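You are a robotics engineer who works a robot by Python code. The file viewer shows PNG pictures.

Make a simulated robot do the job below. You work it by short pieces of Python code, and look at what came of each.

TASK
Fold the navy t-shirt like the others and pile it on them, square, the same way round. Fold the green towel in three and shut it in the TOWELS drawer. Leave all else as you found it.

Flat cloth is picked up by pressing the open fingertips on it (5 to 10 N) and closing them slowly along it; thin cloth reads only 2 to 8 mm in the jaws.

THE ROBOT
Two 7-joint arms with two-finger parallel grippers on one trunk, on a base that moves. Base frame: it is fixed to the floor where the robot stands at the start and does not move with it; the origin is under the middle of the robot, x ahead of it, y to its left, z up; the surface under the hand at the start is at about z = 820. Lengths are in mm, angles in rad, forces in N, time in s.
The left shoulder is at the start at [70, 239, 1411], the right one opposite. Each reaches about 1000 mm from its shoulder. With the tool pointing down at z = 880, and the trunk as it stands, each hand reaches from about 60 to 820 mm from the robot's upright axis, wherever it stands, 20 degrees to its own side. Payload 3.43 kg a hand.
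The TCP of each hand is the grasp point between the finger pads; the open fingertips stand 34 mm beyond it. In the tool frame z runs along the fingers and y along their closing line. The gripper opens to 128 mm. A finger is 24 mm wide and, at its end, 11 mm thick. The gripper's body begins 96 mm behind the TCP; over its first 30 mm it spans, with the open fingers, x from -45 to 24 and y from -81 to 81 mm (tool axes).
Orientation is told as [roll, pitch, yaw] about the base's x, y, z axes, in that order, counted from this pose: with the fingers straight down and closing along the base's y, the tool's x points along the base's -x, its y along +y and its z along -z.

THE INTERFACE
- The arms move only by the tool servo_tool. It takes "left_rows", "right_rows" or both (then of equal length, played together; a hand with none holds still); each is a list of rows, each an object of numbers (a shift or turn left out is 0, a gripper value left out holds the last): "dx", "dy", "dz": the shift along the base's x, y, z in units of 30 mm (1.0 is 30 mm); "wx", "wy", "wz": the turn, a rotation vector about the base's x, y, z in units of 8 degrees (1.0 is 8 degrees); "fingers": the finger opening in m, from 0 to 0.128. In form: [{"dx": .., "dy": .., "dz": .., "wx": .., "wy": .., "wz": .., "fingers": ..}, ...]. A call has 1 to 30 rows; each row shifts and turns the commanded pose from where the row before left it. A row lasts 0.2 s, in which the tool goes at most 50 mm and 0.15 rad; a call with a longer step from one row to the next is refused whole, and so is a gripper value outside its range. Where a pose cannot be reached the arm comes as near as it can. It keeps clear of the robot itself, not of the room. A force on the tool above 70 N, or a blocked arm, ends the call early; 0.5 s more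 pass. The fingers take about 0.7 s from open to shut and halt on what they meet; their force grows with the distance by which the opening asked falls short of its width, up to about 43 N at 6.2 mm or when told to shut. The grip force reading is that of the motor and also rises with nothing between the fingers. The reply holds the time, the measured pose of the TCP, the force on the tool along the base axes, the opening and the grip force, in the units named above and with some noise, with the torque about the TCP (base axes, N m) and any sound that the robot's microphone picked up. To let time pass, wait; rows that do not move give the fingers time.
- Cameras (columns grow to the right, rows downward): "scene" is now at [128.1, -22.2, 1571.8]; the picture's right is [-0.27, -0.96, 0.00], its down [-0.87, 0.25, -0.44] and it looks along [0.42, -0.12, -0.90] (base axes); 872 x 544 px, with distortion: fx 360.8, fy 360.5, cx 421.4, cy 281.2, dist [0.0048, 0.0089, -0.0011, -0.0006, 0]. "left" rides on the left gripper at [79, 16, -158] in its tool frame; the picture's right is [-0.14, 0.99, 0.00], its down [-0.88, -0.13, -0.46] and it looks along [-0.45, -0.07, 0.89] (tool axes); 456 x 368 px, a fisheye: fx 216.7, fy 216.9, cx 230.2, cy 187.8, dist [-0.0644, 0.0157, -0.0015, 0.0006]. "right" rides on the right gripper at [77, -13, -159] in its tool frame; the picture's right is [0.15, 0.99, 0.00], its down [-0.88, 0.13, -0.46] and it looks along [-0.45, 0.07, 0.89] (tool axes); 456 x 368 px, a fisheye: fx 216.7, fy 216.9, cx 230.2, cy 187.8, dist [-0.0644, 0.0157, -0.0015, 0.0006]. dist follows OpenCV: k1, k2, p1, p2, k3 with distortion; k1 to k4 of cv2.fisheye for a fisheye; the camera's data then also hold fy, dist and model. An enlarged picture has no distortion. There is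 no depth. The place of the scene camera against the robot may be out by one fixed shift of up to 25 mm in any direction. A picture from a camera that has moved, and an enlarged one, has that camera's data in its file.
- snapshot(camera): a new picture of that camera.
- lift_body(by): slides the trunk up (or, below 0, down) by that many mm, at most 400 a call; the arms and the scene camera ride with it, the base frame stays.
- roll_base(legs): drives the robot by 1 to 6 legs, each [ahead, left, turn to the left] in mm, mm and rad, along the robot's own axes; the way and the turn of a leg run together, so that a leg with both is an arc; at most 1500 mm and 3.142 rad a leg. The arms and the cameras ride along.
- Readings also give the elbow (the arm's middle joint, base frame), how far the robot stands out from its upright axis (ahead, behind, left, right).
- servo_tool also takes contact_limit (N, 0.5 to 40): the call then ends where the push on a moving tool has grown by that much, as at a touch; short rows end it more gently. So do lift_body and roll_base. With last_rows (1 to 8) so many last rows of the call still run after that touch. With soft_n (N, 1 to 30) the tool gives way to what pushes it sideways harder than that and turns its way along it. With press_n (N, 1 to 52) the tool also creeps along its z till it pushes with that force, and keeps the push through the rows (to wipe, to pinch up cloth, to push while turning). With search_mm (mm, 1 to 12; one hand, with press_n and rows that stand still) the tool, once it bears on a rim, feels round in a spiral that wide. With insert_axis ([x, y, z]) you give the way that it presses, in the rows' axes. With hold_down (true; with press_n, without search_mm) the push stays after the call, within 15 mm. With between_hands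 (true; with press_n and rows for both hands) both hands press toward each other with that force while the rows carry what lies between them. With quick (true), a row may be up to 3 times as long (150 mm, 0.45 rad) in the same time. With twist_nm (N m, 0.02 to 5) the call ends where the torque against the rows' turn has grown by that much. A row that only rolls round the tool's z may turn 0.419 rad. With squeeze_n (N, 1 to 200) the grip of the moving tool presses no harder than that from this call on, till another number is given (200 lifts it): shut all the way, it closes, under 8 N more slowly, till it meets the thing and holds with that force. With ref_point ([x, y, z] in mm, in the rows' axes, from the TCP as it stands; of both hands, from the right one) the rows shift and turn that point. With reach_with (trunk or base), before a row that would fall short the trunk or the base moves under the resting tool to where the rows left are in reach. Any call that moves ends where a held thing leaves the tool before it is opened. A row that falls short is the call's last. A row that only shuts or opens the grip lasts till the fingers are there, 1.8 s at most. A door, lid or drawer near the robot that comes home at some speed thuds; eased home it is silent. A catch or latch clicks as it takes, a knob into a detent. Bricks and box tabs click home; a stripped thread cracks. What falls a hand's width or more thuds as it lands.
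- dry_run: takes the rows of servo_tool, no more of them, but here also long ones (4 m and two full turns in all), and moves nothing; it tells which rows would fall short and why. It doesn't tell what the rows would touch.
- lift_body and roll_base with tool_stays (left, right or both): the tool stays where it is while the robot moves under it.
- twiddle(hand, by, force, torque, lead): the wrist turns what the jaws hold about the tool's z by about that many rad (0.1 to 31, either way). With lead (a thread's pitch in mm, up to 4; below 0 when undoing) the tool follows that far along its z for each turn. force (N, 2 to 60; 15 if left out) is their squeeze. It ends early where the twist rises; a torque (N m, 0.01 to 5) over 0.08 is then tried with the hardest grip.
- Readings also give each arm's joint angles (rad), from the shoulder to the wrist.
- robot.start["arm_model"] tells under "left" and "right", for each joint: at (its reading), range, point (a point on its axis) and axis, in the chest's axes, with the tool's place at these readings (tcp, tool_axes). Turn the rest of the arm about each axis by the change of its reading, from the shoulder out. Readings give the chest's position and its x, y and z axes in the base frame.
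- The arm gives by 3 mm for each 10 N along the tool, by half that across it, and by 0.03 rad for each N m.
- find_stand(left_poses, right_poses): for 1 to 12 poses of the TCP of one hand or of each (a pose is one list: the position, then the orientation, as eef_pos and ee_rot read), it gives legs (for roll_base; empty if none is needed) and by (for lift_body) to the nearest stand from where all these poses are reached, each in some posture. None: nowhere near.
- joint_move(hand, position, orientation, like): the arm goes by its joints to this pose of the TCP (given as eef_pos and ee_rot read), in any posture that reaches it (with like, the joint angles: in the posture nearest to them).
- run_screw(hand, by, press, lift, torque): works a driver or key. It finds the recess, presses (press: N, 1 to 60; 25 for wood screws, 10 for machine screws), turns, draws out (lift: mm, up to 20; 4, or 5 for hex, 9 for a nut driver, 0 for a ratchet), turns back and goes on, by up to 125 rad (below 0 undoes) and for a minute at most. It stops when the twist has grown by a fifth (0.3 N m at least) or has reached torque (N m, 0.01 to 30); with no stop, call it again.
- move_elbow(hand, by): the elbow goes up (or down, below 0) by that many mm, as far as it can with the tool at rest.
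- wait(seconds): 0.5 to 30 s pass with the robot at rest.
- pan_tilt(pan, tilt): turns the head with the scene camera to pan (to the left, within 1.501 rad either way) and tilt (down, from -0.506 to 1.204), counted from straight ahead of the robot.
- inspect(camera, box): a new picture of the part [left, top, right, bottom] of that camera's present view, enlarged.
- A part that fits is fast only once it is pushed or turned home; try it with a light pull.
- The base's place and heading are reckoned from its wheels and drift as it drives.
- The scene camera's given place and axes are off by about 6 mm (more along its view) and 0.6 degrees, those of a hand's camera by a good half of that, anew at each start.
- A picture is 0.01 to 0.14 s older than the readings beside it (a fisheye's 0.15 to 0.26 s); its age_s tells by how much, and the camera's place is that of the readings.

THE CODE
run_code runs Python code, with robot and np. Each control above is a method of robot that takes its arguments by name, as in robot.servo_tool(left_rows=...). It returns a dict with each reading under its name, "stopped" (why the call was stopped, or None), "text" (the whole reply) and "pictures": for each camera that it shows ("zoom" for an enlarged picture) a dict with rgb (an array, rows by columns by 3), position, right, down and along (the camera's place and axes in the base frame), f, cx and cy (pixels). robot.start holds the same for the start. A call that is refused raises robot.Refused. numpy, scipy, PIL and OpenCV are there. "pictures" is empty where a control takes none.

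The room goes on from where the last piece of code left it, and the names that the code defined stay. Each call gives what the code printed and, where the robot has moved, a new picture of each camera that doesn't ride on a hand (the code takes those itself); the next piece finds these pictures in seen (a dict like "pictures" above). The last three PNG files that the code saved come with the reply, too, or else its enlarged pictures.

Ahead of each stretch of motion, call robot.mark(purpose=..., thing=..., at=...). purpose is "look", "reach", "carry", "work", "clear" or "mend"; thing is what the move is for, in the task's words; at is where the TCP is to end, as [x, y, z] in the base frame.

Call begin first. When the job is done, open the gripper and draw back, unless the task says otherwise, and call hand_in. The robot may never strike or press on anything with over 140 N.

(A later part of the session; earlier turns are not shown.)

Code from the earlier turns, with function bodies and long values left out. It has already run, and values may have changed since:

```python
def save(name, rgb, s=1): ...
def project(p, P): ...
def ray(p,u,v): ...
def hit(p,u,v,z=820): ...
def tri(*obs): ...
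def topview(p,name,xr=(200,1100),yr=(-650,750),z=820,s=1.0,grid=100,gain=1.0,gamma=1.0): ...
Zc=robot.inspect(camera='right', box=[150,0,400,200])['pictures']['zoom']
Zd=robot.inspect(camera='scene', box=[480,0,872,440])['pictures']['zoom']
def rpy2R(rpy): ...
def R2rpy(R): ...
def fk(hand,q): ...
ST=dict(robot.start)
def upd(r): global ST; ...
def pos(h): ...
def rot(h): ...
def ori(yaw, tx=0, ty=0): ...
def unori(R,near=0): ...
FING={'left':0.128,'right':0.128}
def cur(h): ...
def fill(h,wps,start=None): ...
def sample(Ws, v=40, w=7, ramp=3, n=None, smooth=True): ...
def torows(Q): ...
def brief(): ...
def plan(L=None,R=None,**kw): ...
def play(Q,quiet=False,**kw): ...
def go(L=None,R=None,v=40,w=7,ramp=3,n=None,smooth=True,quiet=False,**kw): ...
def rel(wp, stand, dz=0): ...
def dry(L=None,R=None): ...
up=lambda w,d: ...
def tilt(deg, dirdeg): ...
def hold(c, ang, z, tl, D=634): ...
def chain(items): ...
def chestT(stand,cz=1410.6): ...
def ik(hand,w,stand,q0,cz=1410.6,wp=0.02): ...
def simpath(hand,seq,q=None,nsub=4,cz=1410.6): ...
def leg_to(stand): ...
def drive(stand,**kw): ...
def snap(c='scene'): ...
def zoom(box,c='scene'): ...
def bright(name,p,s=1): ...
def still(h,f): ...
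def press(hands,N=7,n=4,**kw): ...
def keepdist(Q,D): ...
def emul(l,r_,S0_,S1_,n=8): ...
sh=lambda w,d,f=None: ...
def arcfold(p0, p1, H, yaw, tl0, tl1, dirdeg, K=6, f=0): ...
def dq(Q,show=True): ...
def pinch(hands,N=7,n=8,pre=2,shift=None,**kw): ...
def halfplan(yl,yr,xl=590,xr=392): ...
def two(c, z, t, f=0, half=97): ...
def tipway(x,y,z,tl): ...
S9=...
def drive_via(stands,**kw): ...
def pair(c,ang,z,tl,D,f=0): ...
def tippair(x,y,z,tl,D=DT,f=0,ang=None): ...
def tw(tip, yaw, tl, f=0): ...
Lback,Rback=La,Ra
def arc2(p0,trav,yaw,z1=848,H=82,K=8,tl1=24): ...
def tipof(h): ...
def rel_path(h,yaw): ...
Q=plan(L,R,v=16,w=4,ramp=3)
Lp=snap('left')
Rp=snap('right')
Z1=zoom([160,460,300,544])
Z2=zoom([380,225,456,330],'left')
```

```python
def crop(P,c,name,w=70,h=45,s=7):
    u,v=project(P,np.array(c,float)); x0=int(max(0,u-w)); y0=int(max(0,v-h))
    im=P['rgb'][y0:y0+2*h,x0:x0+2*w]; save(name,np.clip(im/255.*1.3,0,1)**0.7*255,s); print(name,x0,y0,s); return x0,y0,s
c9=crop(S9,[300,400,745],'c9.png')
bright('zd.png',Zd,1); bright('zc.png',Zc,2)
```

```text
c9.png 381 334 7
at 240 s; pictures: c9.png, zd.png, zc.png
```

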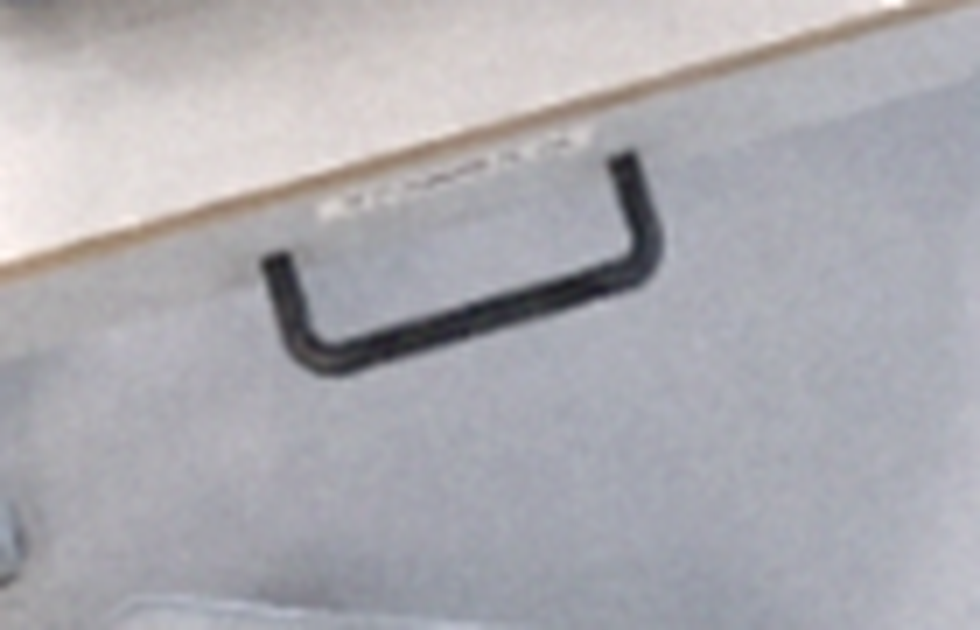

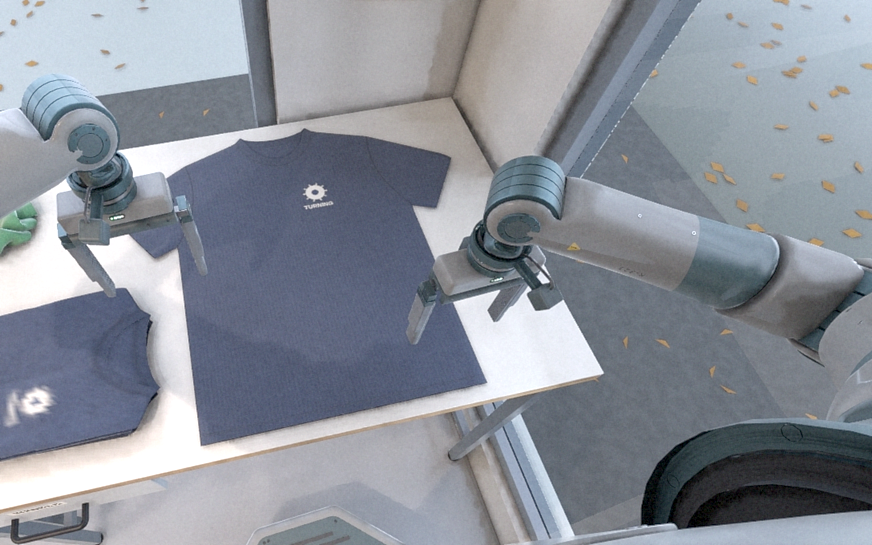

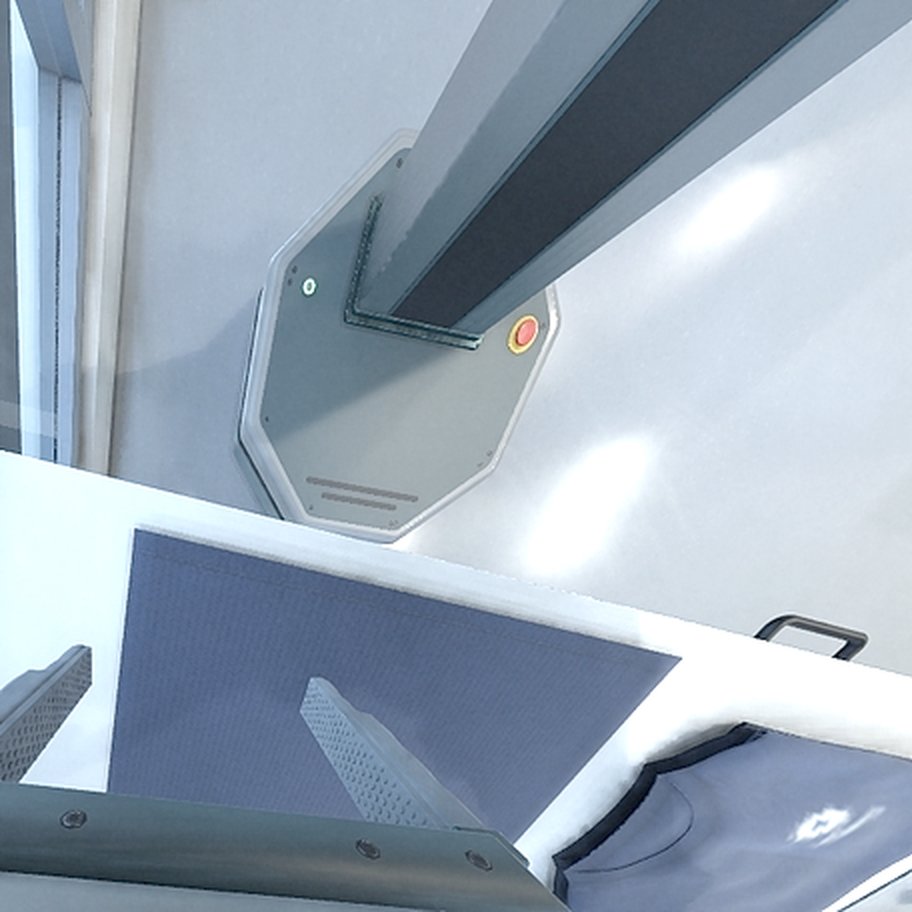

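```python
def c9p(u,v): return (S9,381+(u+0.5)/7-0.5,334+(v+0.5)/7-0.5)
print('root R',tri((Z1,602,188),c9p(620,157)))
print('root L',tri((Z1,225,228),c9p(275,260)))
print('corner R',tri((Z1,590,325),c9p(655,268)),tri((Z1,590,325),(Zc,778/2,618/2)),tri(c9p(655,268),(Zc,778/2,618/2)))
print('corner L',tri((Z1,202,368),c9p(312,366)),tri((Z1,202,368),(Zc,868/2,638/2)),tri(c9p(312,366),(Zc,868/2,638/2)))
# table edge top in Z1
print(hit(Z1,0,225,820),hit(Z1,872,133,820))
# drawer front bottom edge in Z1, on plane x=xf
def hitx(P,u,v,x):
    o,dd=ray(P,u,v); return o+dd*(x-o[0])/dd[0]
for x in (333,338,343): print(x,hitx(Z1,420,215,x),hitx(Z1,420,205,x))
bright('s9.png',S9,1.5)
topview(Lback,'lb.png',xr=(-1200,600),yr=(-800,1600),z=0,s=0.45,grid=200,gain=1.2,gamma=0.8)
topview(Lp,'lb2.png',xr=(-1200,600),yr=(-800,1600),z=0,s=0.45,grid=200,gain=1.2,gamma=0.8);
```

```text
root R (array([337.1, 339.9, 737.9]), [2.5, 2.5])
root L (array([342.1, 460.3, 735.1]), [3.1, 3.1])
corner R (array([299.8, 341.8, 731.8]), [2.7, 2.7]) (array([303.4, 347.4, 717.2]), [5.5, 5.5]) (array([306.6, 340.3, 721.6]), [2.4, 2.4])
corner L (array([304.8, 459.9, 735.4]), [4.0, 4.0]) (array([307.8, 466.3, 722.6]), [6.0, 6.0]) (array([312.2, 460.1, 726. ]), [1.8, 1.8])
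[339.4 479.7 820. ] [330.5 230.3 820. ]
333 [333.  390.  752.3] [333.  378.  779.7]
338 [338.  412.7 702.2] [338.  400.  731.1]
343 [343.  435.4 652. ] [343.  422.  682.6]
at 240 s; pictures: s9.png, lb.png, lb2.png
```

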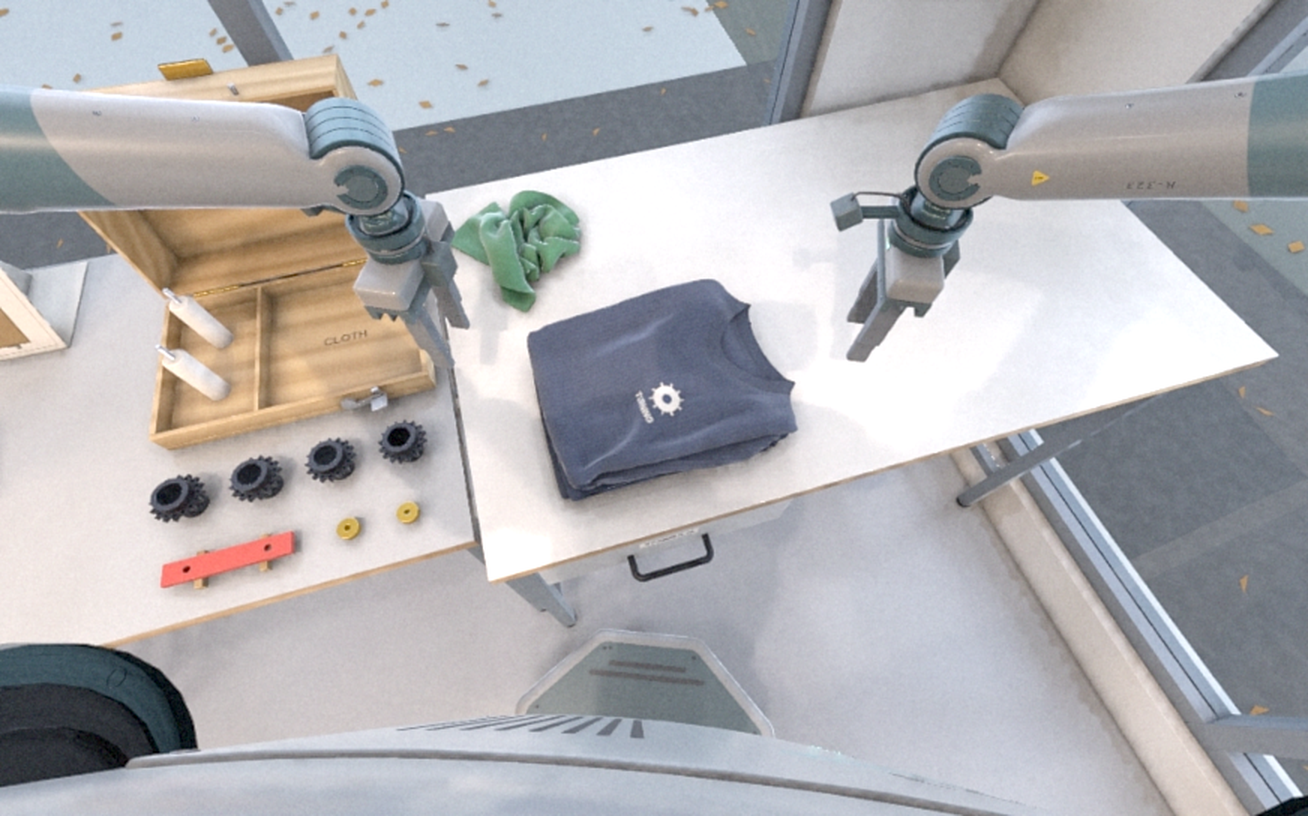

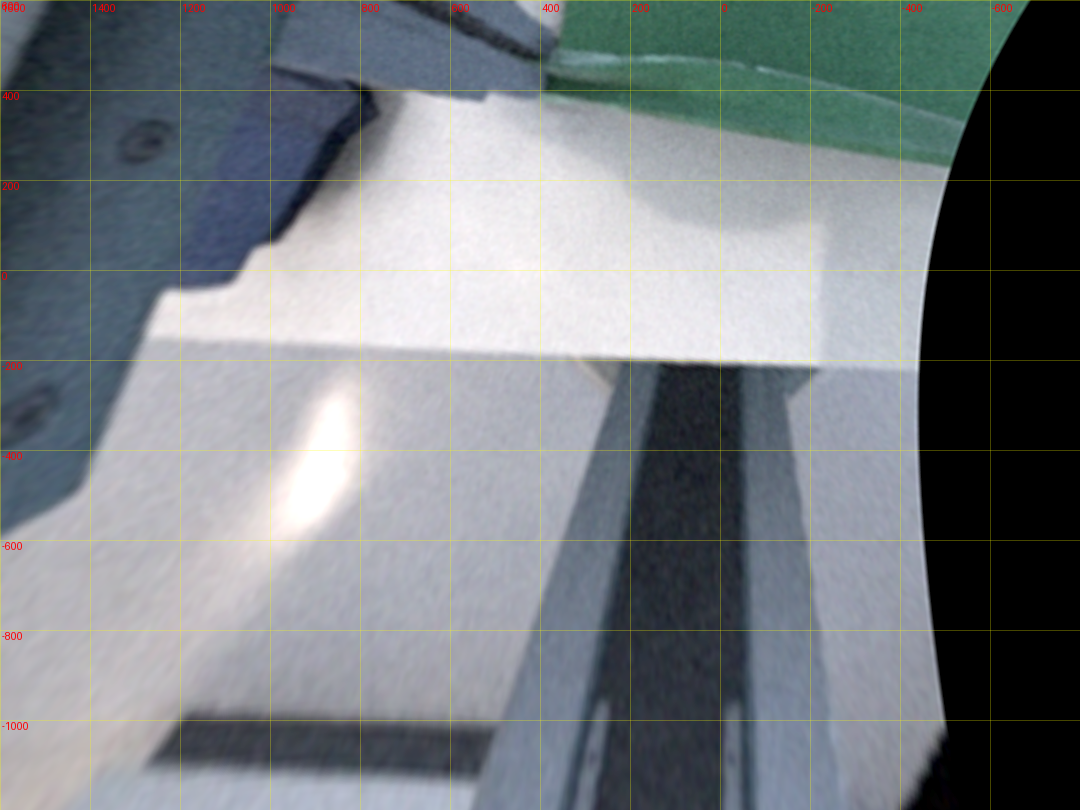

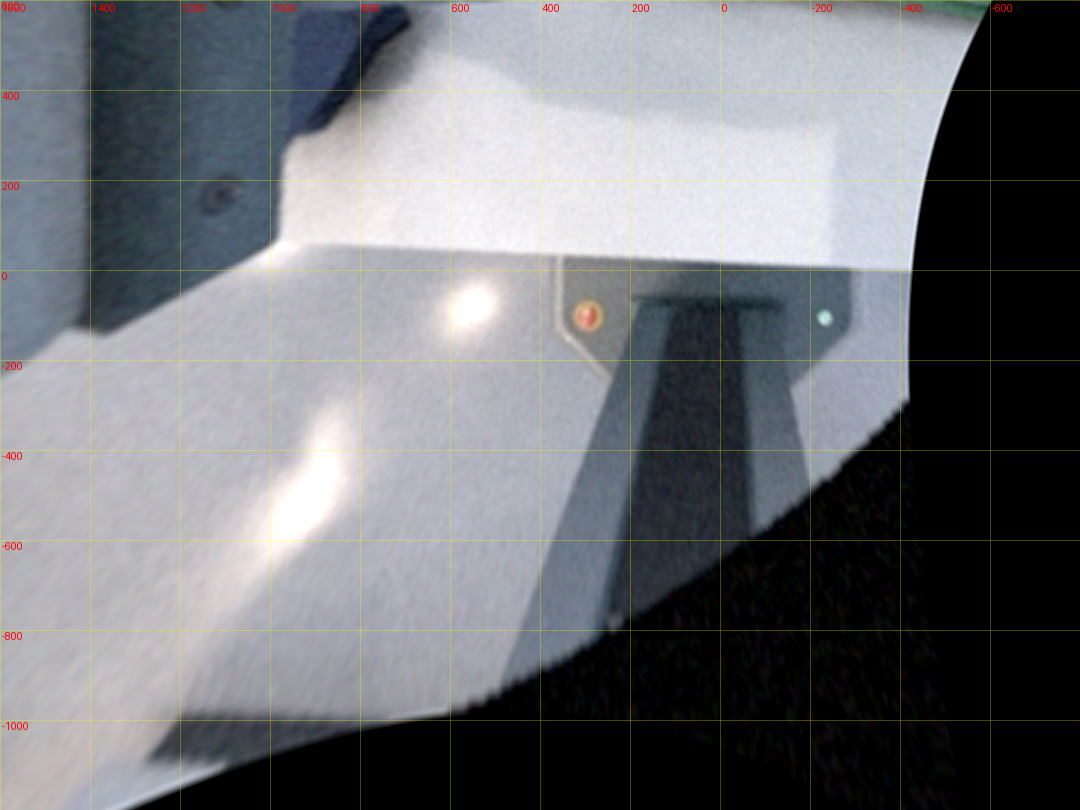

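```python
da=-2.3
def W(x,y,z,yaw,tl,dirn,f=0): return [x,y,z,yaw,*tilt(tl,dirn),f]
def trial(St_,cz=1412):
    s=np.array(St_,float); b=ST['robot x, y, heading']; s0=np.array([b[0],b[1],np.degrees(b[2])])
    def ride(h):
        w=cur(h).copy(); a=np.radians(s[2]-s0[2]); M=np.array([[np.cos(a),-np.sin(a)],[np.sin(a),np.cos(a)]])
        w[:2]=M@(w[:2]-s0[:2])+s[:2]; w[3]+=np.degrees(a); w[4:6]=M@w[4:6]; return w
    print('=== stand',St_,cz)
    Ls=[ride('left'),W(270,402,930,87.7,25,da),W(295,402,745,87.7,30,da),W(150,408,745,87.7,30,da),W(15,413,745,87.7,30,da),W(150,400,950,87.7,15,da),W(540,52,865,79.5,10,-10.5),W(500,52,1040,79.5,25,-10.5),W(230,530,900,87.7,15,da),W(110,530,735,87.7,12,da)]
    Rs=[ride('right'),W(497,-190,865,-100.5,10,-10.5),W(460,-190,1040,-100.5,25,-10.5),W(220,285,900,-92.3,15,da),W(100,285,735,-92.3,12,da)]
    simpath('left',[(w,s) for w in Ls],cz=cz); simpath('right',[(w,s) for w in Rs],cz=cz)
trial([-100,100,15]); trial([-100,50,25],1330)
```

```text
=== stand [-100, 100, 15] 1412
l [285. 238. 968.  95.   1.  -8.] err 0 d 425 q [ 0.73  0.37 -1.3   2.16  0.71 -1.87  2.91] elb [ 140.  542. 1113.]
l [270. 402. 930.  88.  -1. -25.] err 0 d 385 q [ 0.2   0.71 -0.79  2.29  0.37 -1.5   2.28] elb [ -80.  626. 1084.]
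l [295. 402. 745.  88.  -1. -30.] err 0 d 542 q [-0.1   0.39 -0.5   1.76  0.15 -0.98  1.86] elb [-146.  489. 1009.]
l [150. 408. 745.  88.  -1. -30.] err 0 d 485 q [-0.46  0.43 -0.35  1.96  0.09 -0.86  1.8 ] elb [-286.  475. 1046.]
l [ 15. 413. 745.  88.  -1. -30.] err 0 d 468 q [-0.77  0.55 -0.33  2.02 -0.06 -0.63  1.96] elb [-382.  496. 1124.]
l [150. 400. 950.  88.  -1. -15.] err 20 d 328 q [ 0.39  0.94 -1.18  2.46  0.5  -1.52  2.61] elb [ -70.  697. 1162.]
l [540.  52. 865.  80.  -2. -10.] err 0 d 736 q [ 0.93 -0.31 -1.38  0.75  0.77 -1.24  2.22] elb [ 255.  278. 1181.]
l [ 500.   52. 1040.   80.   -5.  -25.] err 0 d 595 q [ 0.98 -0.1  -1.31  1.55  0.59 -1.6   2.56] elb [ 265.  372. 1185.]
l [230. 530. 900.  88.  -1. -15.] err 0 d 432 q [ 0.27  1.04 -0.86  2.14  0.69 -1.24  2.22] elb [-109.  716. 1188.]
l [110. 530. 735.  88.  -0. -12.] err 0 d 508 q [-0.26  0.84 -0.56  1.88  0.45 -1.    1.96] elb [-226.  632. 1115.]
r [304. -10. 970. -85.   1.  -8.] err 0 d 339 q [ 1.09  0.84 -1.81  2.43 -2.37  1.49  0.28] elb [ 363. -332. 1265.]
r [ 497. -190.  865. -100.   -2.  -10.] err 0 d 540 q [ 0.88  1.09 -1.54  1.77 -2.23  1.03 -0.24] elb [ 288. -420. 1269.]
r [ 460. -190. 1040. -100.   -5.  -25.] err 0 d 378 q [ 0.95  1.32 -1.4   2.31 -2.43  1.34 -0.  ] elb [ 241. -476. 1338.]
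r [220. 285. 900. -92.  -1. -15.] err 0 d 510 q [ 1.12 -0.07 -2.02  1.88 -2.3   1.55  0.87] elb [ 374.   43. 1218.]
r [100. 285. 735. -92.  -0. -12.] err 0 d 600 q [ 0.69 -0.14 -2.1   1.53 -2.62  1.45  0.8 ] elb [ 249.   37. 1078.]
=== stand [-100, 50, 25] 1330
l [255. 253. 968. 105.   2.  -8.] err 15 d 396 q [ 0.84  0.36 -1.21  2.26  0.9  -1.96  2.95] elb [  92.  540. 1066.]
l [270. 402. 930.  88.  -1. -25.] err 0 d 381 q [ 0.7   0.79 -1.12  2.3   0.67 -1.48  2.39] elb [ -64.  644. 1092.]
l [295. 402. 745.  88.  -1. -30.] err 0 d 510 q [ 0.19  0.54 -0.78  1.88  0.33 -1.12  1.96] elb [-142.  519.  963.]
l [150. 408. 745.  88.  -1. -30.] err 0 d 435 q [-0.25  0.63 -0.5   2.13  0.27 -1.07  1.83] elb [-296.  488.  978.]
l [ 15. 413. 745.  88.  -1. -30.] err 0 d 402 q [-0.62  0.82 -0.41  2.24  0.14 -0.81  1.95] elb [-407.  508. 1066.]
l [150. 400. 950.  88.  -1. -15.] err 24 d 328 q [ 1.33  0.94 -1.91  2.46  0.86 -1.25  2.75] elb [ -38.  705. 1253.]
l [540.  52. 865.  80.  -2. -10.] err 1 d 722 q [ 1.12 -0.35 -1.57  0.87  1.03 -1.28  2.23] elb [ 251.  283. 1160.]
l [ 500.   52. 1040.   80.   -5.  -25.] err 0 d 595 q [ 1.25 -0.16 -1.43  1.55  0.88 -1.52  2.59] elb [ 261.  374. 1206.]
l [230. 530. 900.  88.  -1. -15.] err 0 d 441 q [ 0.84  1.05 -1.27  2.11  0.96 -1.25  2.16] elb [-123.  697. 1177.]
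l [110. 530. 735.  88.  -0. -12.] err 0 d 480 q [ 0.26  1.05 -1.03  1.98  0.66 -1.03  2.05] elb [-224.  652. 1104.]
r [317.  12. 970. -75.   2.  -8.] err 26 d 328 q [ 1.32  0.84 -1.79  2.46 -2.08  1.5   0.28] elb [ 456. -280. 1248.]
r [ 497. -190.  865. -100.   -2.  -10.] err 3 d 463 q [ 0.93  1.32 -1.53  2.04 -2.19  1.13 -0.05] elb [ 334. -459. 1249.]
r [ 460. -190. 1040. -100.   -5.  -25.] err 10 d 328 q [ 1.29  1.49 -1.57  2.46 -2.22  1.45  0.1 ] elb [ 296. -496. 1313.]
r [220. 285. 900. -92.  -1. -15.] err 31 d 482 q [ 1.35 -0.06 -1.98  1.98 -2.07  1.53  1.05] elb [ 411.   86. 1228.]
r [100. 285. 735. -92.  -0. -12.] err 0 d 560 q [ 0.87 -0.15 -2.04  1.69 -2.42  1.56  1.  ] elb [ 303.   78. 1050.]
at 240 s; pictures: none, as the robot has not moved
```

```python
def test(St_):
    print('=====',St_)
    s=np.array(St_,float)
    cl=list(cur('left')); cr=list(cur('right'))
    Ls=[W(250,390,880,87.7,28,da),W(295,402,745,87.7,30,da),W(150,408,745,87.7,30,da),W(15,413,745,87.7,30,da),W(60,405,850,87.7,25,da),W(330,250,980,84,20,da),W(540,52,930,79.5,10,-10.5),W(540,52,865,79.5,10,-10.5),W(530,52,1040,79.5,20,-10.5),W(330,300,1040,84,20,da),W(240,530,980,87.7,15,da),W(230,530,880,87.7,15,da),W(110,530,735,87.7,12,da),W(110,530,850,87.7,12,da)]
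    Rs=[None]*5+[W(400,-100,980,-95,10,da),W(497,-190,930,-100.5,10,-10.5),W(497,-190,865,-100.5,10,-10.5),W(487,-190,1040,-100.5,20,-10.5),W(305,56,1040,-96,20,da),W(230,285,980,-92.3,15,da),W(220,285,880,-92.3,15,da),W(100,285,735,-92.3,12,da),W(100,285,850,-92.3,12,da)]
    L=[rel(w,s) for w in Ls]; R=[cr if w is None else rel(w,s) for w in Rs]
    dry(L,R)
for s in [(-100,100,15),(-90,70,10),(-80,100,5),(-120,100,10)]: test(s)
```

```text
===== (-100, 100, 15)
right hand would fall short: row 10 (row 10: joint 4 at its end (1 is at the shoulder); short by 99.0 mm and 0.017 rad; another posture of the arm reaches the last pose; with reach_with the robot looks for a place from which the rows are in reach)
===== (-90, 70, 10)
right hand would fall short: row 13, 14 (row 13: the arm would meet the robot's body; short by 35.0 mm and 0.017 rad; another posture of the arm reaches the last pose; with reach_with the robot looks for a place from which the rows are in reach)
===== (-80, 100, 5)
left hand would fall short: row 6, 11 (row 6: joint 4 at its end (1 is at the shoulder); short by 193.0 mm and 0.07 rad; another posture of the arm reaches the last pose; with reach_with the robot looks for a place from which the rows are in reach)
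right hand would fall short: row 13, 14 (row 13: the arm would meet the robot's body; short by 32.0 mm and 0.017 rad; another posture of the arm reaches the last pose; with reach_with the robot looks for a place from which the rows are in reach)
===== (-120, 100, 10)
every row is in reach
at 240 s; pictures: scene
```

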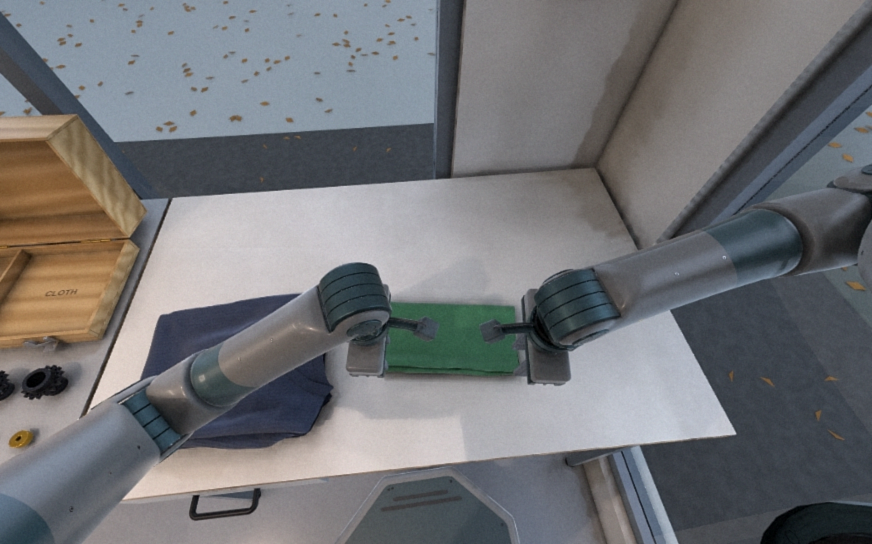

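```python
robot.mark(purpose="reach",thing="TOWELS drawer",at=[295,402,745])
drive([-120,100,10])
S11=snap('scene')
uv=project(S11,np.array([305.,402,728])); print(uv)
Z11=zoom([uv[0]-110,uv[1]-70,uv[0]+110,uv[1]+70]); save('z11.png',Z11['rgb'],1)
Lp=snap('left'); bright('l.png',Lp,2)
```

```text
leg [-221.56741240048368, 90.89478396336587, 0.17853292519943295]
left [274.1 207.8 968.1  89.8  -0.1  -8.2] grip 36.0 0.1 F [0.3, -5.1, -2.2] elbow [116.0, 493.0, 1066.0] q [0.55, 0.314, -1.107, 2.196, 0.574, -2.009, 2.742]
right [271.8 -40.4 969.2 -89.9  -0.1  -7.9] grip 35.5 0.1 F [1.8, 1.2, 0.2] elbow [319.0, -359.0, 1275.0] q [1.15, 0.817, -1.89, 2.45, -2.379, 1.473, 0.349]
t 242.5 base [-121.2, 103.7, 0.177] out [460.0, 300.0, 420.0, 610.0] chest z 1412.5 stopped None
[310.  366.8]
at 242 s; pictures: scene, z11.png, l.png
```

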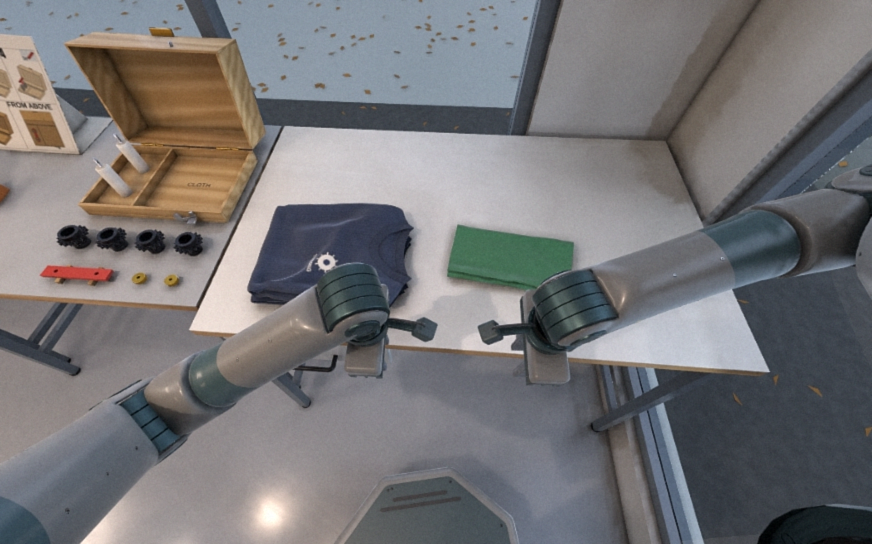

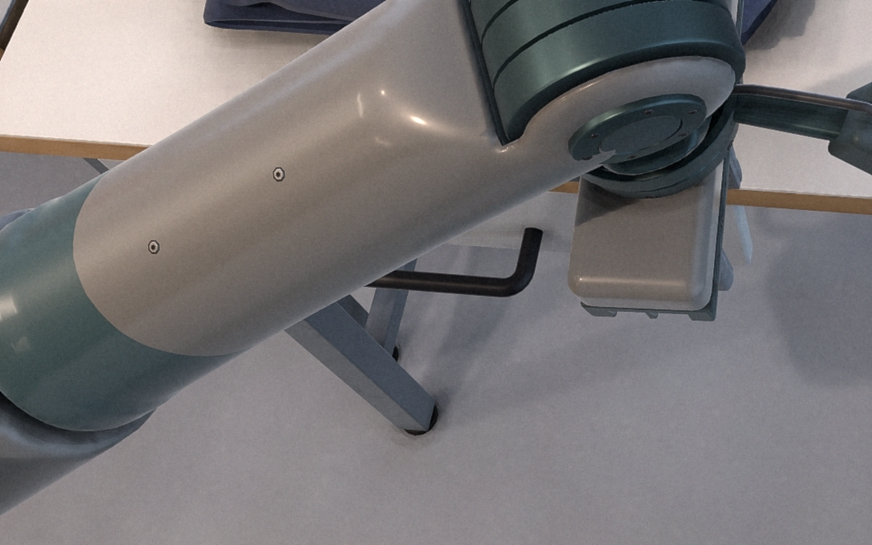

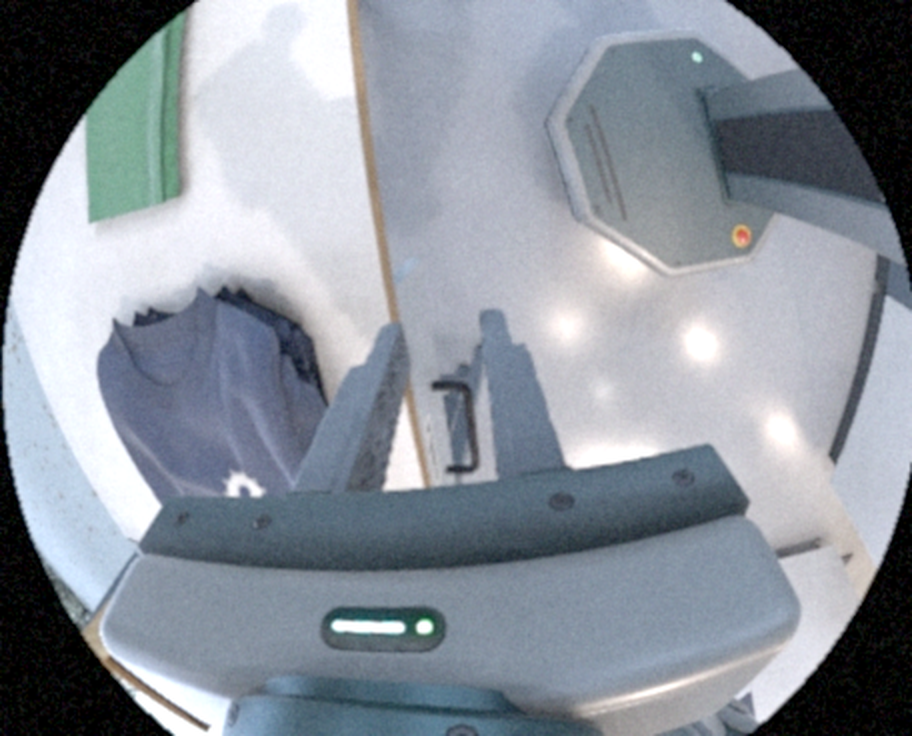

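```python
H1=zoom([195,170,275,250],'left')
bright('h1.png',H1,2)
Q=plan([W(250,330,910,88,24,da,40),W(240,404,822,87.7,35,da,40)],None,v=40,w=6)
if dq(Q):
    play(Q)
    H2=snap('left'); bright('l.png',H2,2)
    uv=project(H2,np.array([305.,402,728])); print(uv)
    H2z=zoom([uv[0]-70,uv[1]-70,uv[0]+70,uv[1]+70],'left'); bright('h2.png',H2z,2)
```

```text
10 every row is in reach
left [239.7 404.2 822.5  87.8  -1.5 -35. ] grip 40.0 0.1 F [1.4, -5.3, -2.7] elbow [-104.0, 659.0, 1114.0] q [0.084, 0.859, -1.052, 2.1, -0.075, -1.021, 2.667]
right [271.  -39.4 969.7 -89.9  -0.2  -8. ] grip 35.5 0.0 F [1.7, 0.5, -0.1] elbow [319.0, -359.0, 1275.0] q [1.152, 0.817, -1.89, 2.449, -2.377, 1.471, 0.349]
t 245.8 base [-121.1, 103.6, 0.177] out [450.0, 300.0, 630.0, 610.0] chest z 1412.2 stopped None
[228.8 145.3]
at 246 s; pictures: scene, h1.png, l.png, h2.png
```

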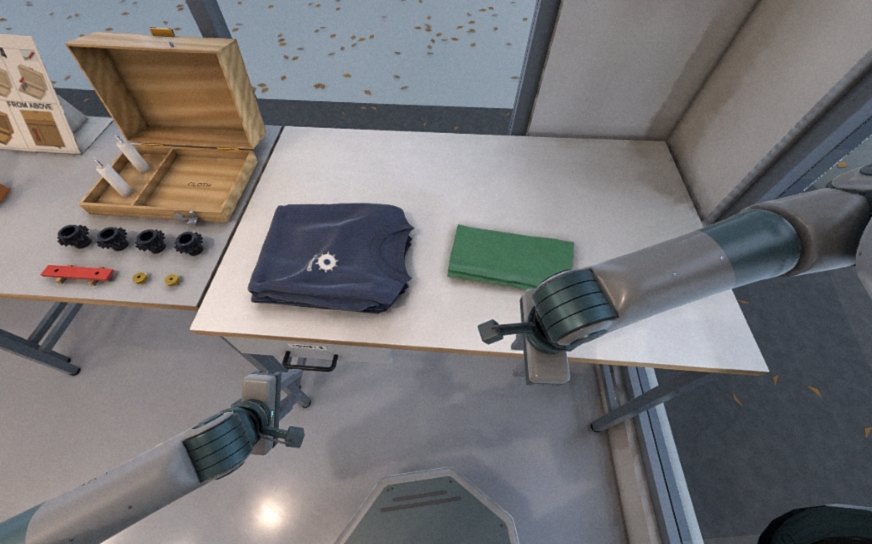

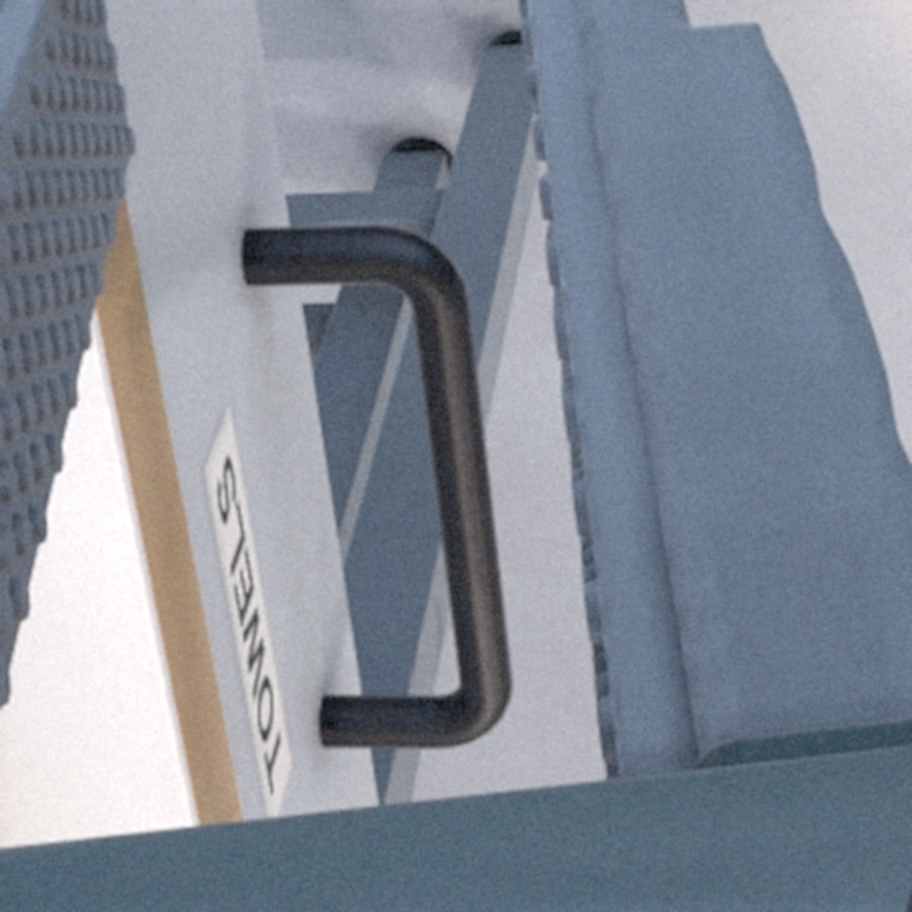

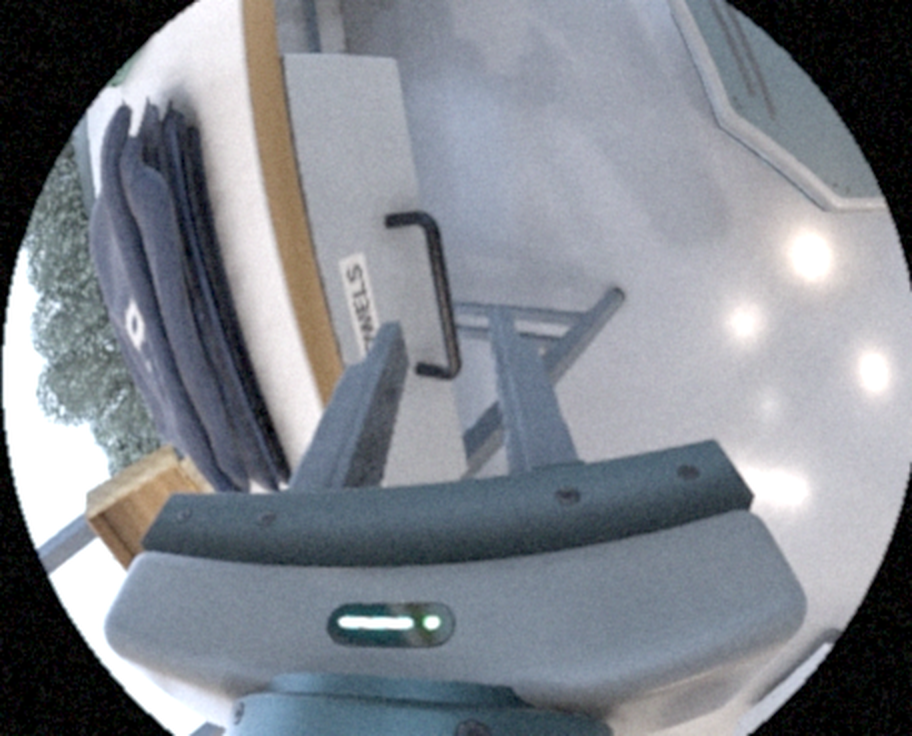

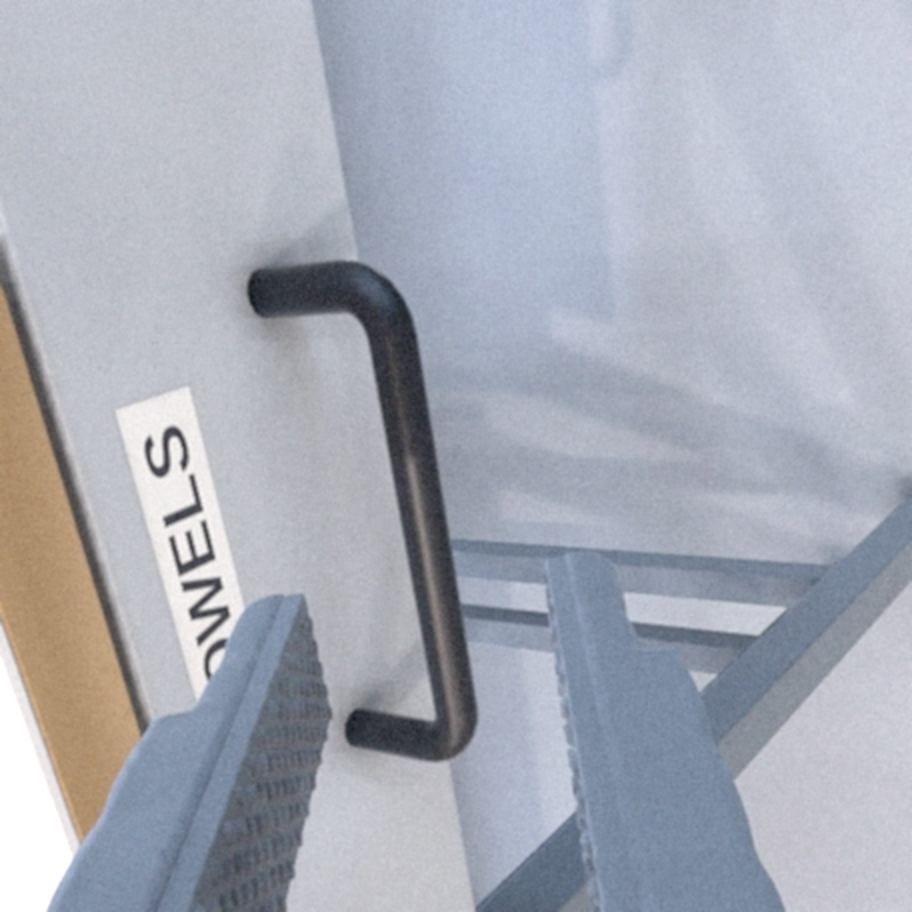

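```python
def p2(P,u,v): return (P,(u+0.5)/2-0.5,(v+0.5)/2-0.5)
rR=tri(p2(H1,249,256),p2(H2z,258,294)); rL=tri(p2(H1,325,721),p2(H2z,355,727))
cR=tri(p2(H1,434,253),p2(H2z,386,284)); cL=tri(p2(H1,490,722),p2(H2z,462,745))
print(rR,rL,cR,cL,sep='\n')
bar=(cR[0]+cL[0])/2; print(bar, np.degrees(np.arctan2(*(cL[0]-cR[0])[:2])))
print('label',tri(p2(H1,228,407),p2(H2z,189,387)),tri(p2(H1,204,468),p2(H2z,117,409)))
xf=lambda y: np.interp(y,[rR[0][1]-1000,rR[0][1]+1000],[rR[0][0]-40,rR[0][0]+40])
for u,v in [(284,55),(396,58),(462,470)]:
    print(hitx(*p2(H2,u,v),xf(230)),hitx(*p2(H2,u,v),xf(560)))
S12=snap('scene'); Z12=zoom([200,290,420,420]); bright('z12.png',Z12,1)
```

```text
(array([357.9, 348.8, 724.3]), [0.9, 0.9])
(array([362.2, 468.5, 723.2]), [0.7, 0.7])
(array([320.6, 351.4, 721.4]), [0.0, 0.0])
(array([325.1, 470.5, 721.8]), [0.3, 0.3])
[322.9 410.9 721.6] 2.161845225168157
label (array([358.8, 365. , 753.3]), [0.1, 0.1]) (array([358.8, 364.6, 774.8]), [0.3, 0.3])
[353.2 216.8 791.3] [366.4 209.9 781.9]
[353.2 214.3 686.9] [366.4 207.3 671.3]
[353.2 579.9 709.6] [366.4 594.8 695.4]
at 246 s; pictures: z12.png
```

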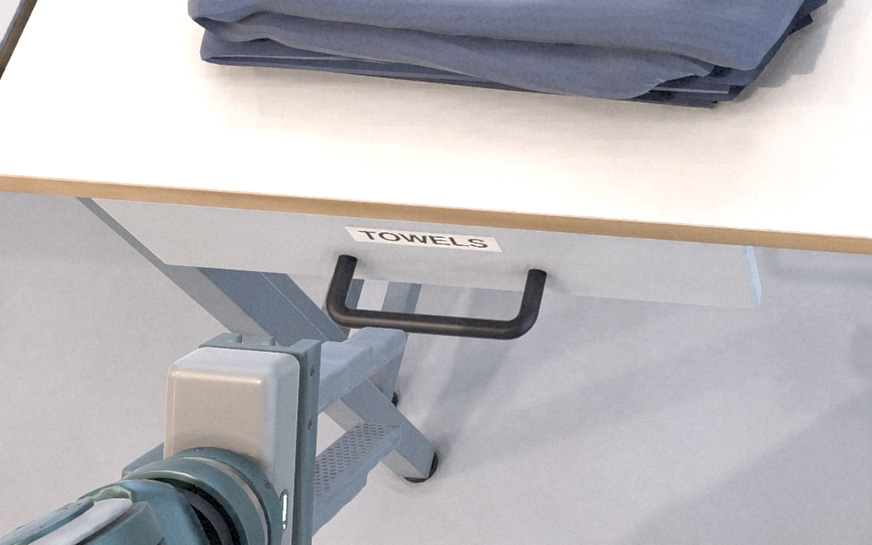

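```python
da=-2.16; ax=np.array([np.cos(np.radians(da)),np.sin(np.radians(da)),0])
tz=ori(90+da,*tilt(35,da))[:,2]
G=bar-16*tz
robot.mark(purpose="reach",thing="TOWELS drawer",at=[float(round(v)) for v in G])
Q=plan([W(*(G-45*tz),90+da,35,da,30),W(*G,90+da,35,da,30)],None,v=22,w=6,ramp=2)
if dq(Q):
    play(Q)
    Lp=snap('left'); bright('l.png',Lp,2)
    print(G)
```

```text
8 every row is in reach
left [313.1 411.2 734.2  87.7  -1.4 -35.2] grip 30.1 0.1 F [1.4, -5.0, -2.9] elbow [-58.0, 613.0, 1074.0] q [0.183, 0.696, -1.058, 1.703, -0.037, -0.798, 2.601]
right [271.  -39.6 969.6 -89.9  -0.2  -8. ] grip 35.5 0.0 F [1.9, 0.7, 0.3] elbow [319.0, -359.0, 1275.0] q [1.15, 0.817, -1.89, 2.45, -2.377, 1.471, 0.349]
t 247.8 base [-121.1, 103.6, 0.177] out [520.0, 300.0, 580.0, 610.0] chest z 1412.4 stopped None
[313.7 411.3 734.7]
at 248 s; pictures: scene, l.png
```

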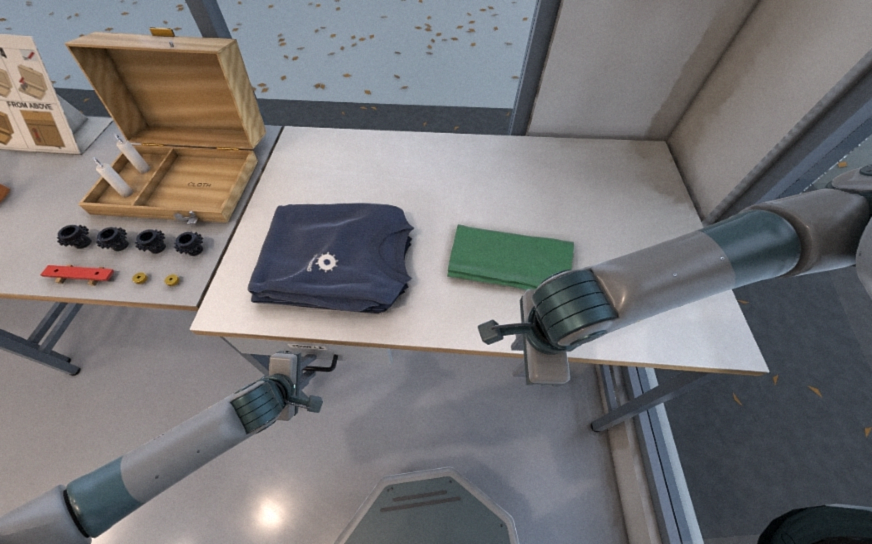

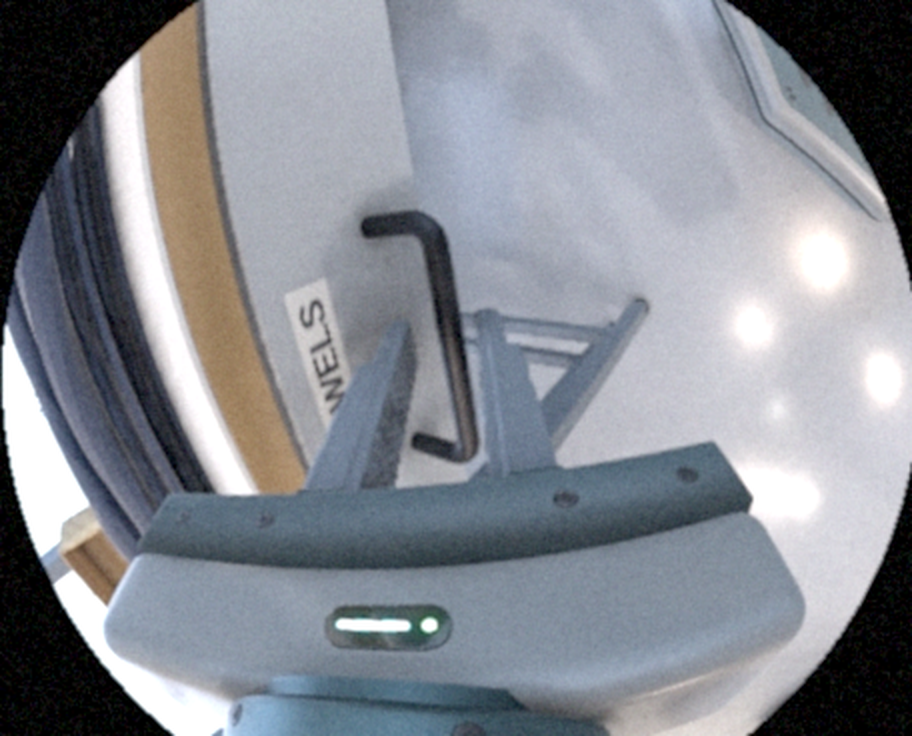

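```python
robot.mark(purpose="work",thing="TOWELS drawer",at=[113,419,734])
r=upd(robot.servo_tool(left_rows=[dict(dx=-0.04,dz=-0.03,fingers=0.0)],soft_n=6)); FING['left']=0.; brief()
if 6<ST['left_grip_width']<16 and not r['stopped']:
    c=cur('left'); c[6]=0
    w=c.copy(); w[:3]-=200*ax
    Q=plan([list(w)],None,v=20,ramp=4)
    if dq(Q):
        r=play(Q,soft_n=8)
        print(r['text'][-600:])
Lp=snap('left'); bright('l.png',Lp,2)
```

```text
left [311.1 411.3 732.6  88.1  -1.4 -35. ] grip 11.7 43.2 F [-3.1, 0.5, -0.3] elbow [-59.0, 613.0, 1074.0] q [0.18, 0.695, -1.058, 1.703, -0.035, -0.798, 2.604]
right [271.  -39.4 969.7 -89.9  -0.2  -8. ] grip 35.5 0.0 F [1.9, 0.6, 0.2] elbow [319.0, -359.0, 1275.0] q [1.152, 0.817, -1.89, 2.45, -2.377, 1.471, 0.349]
t 248.5 base [-121.2, 103.6, 0.177] out [510.0, 300.0, 580.0, 610.0] chest z 1412.3 stopped None
15 every row is in reach
left [113.4 418.5 732.6  88.2  -1.5 -35.5] grip 11.7 43.0 F [3.0, -2.4, -0.1] elbow [-223.0, 627.0, 1110.0] q [-0.33, 0.813, -0.869, 1.923, -0.438, -0.733, 2.787]
right [271.1 -39.4 969.6 -89.9  -0.2  -8. ] grip 35.5 0.1 F [2.0, 0.6, 0.2] elbow [319.0, -359.0, 1275.0] q [1.152, 0.817, -1.89, 2.449, -2.375, 1.471, 0.347]
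t 252.0 base [-121.1, 103.6, 0.177] out [440.0, 300.0, 620.0, 610.0] chest z 1412.4 stopped None
 [2.0, 0.6, 0.2]
right_torque: [-0.13, 0.45, -0.11]
right_grip_width: 35.5
right_grasp_force: 0.1
right_joint angles: [1.152, 0.817, -1.89, 2.449, -2.375, 1.471, 0.347]
right_elbow: [319.0, -359.0, 1275.0]
left joints allow a turn about the tool's z of: [6.283, -2.094]
trunk travel left (down, up): [-893.0, 47.0]
robot x, y, heading: [-121.1, 103.6, 0.177]
stands out: [440.0, 300.0, 620.0, 610.0]
chest position: [-117.4, 103.6, 1412.4]
chest axes: [[0.9852, 0.1712, -0.0022], [-0.1712, 0.9852, -0.0002], [0.0022, 0.0006, 1.0]]
head pan, tilt: [-0.122, 0.998]
stops so far: 1, the hardest at 105 N
at 252 s; pictures: scene, l.png
```

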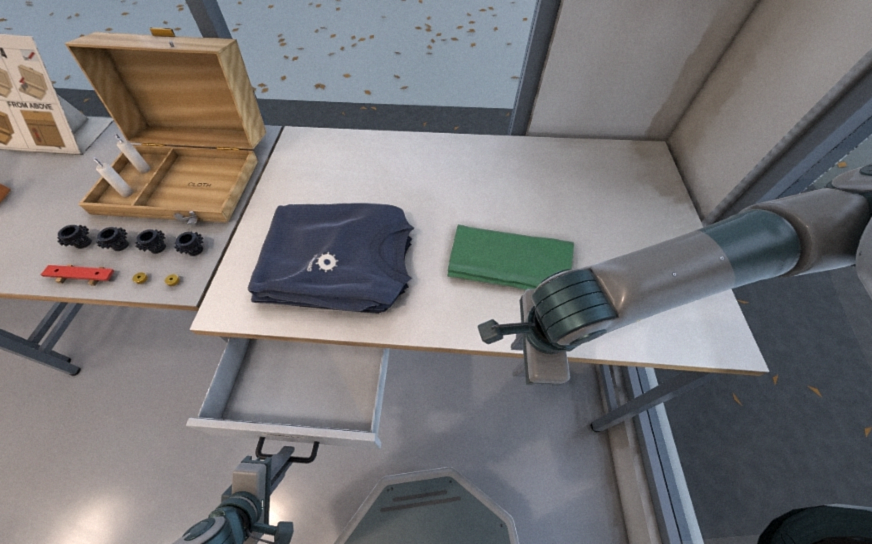

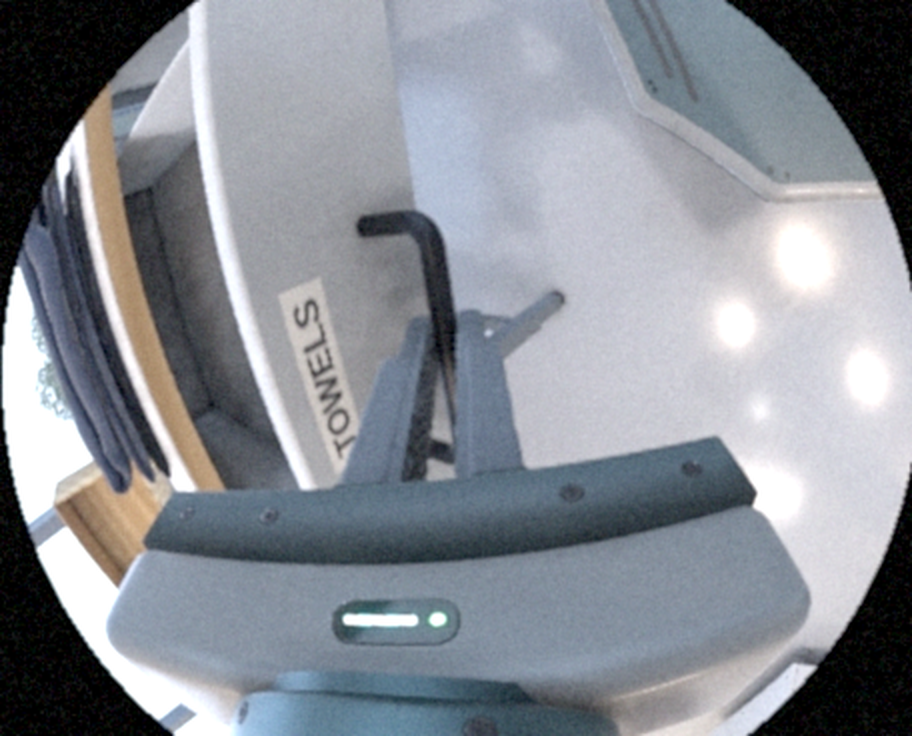

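```python
S13=snap('scene'); Z13=zoom([170,320,410,470]); bright('z13.png',Z13,1.3)
H3=Lp
for z in (690,697,705): print(z,hit(*p2(H3,152,188),z),hit(*p2(H3,212,408),z))
H3z=zoom([30,40,170,230],'left'); bright('h3.png',H3z,2)
```

```text
690 [655.1 219.8 690. ] [693.2 589.3 690. ]
697 [627.9 225.1 697. ] [664.4 579.1 697. ]
705 [596.9 231.2 705. ] [631.6 567.5 705. ]
at 252 s; pictures: z13.png, h3.png
```

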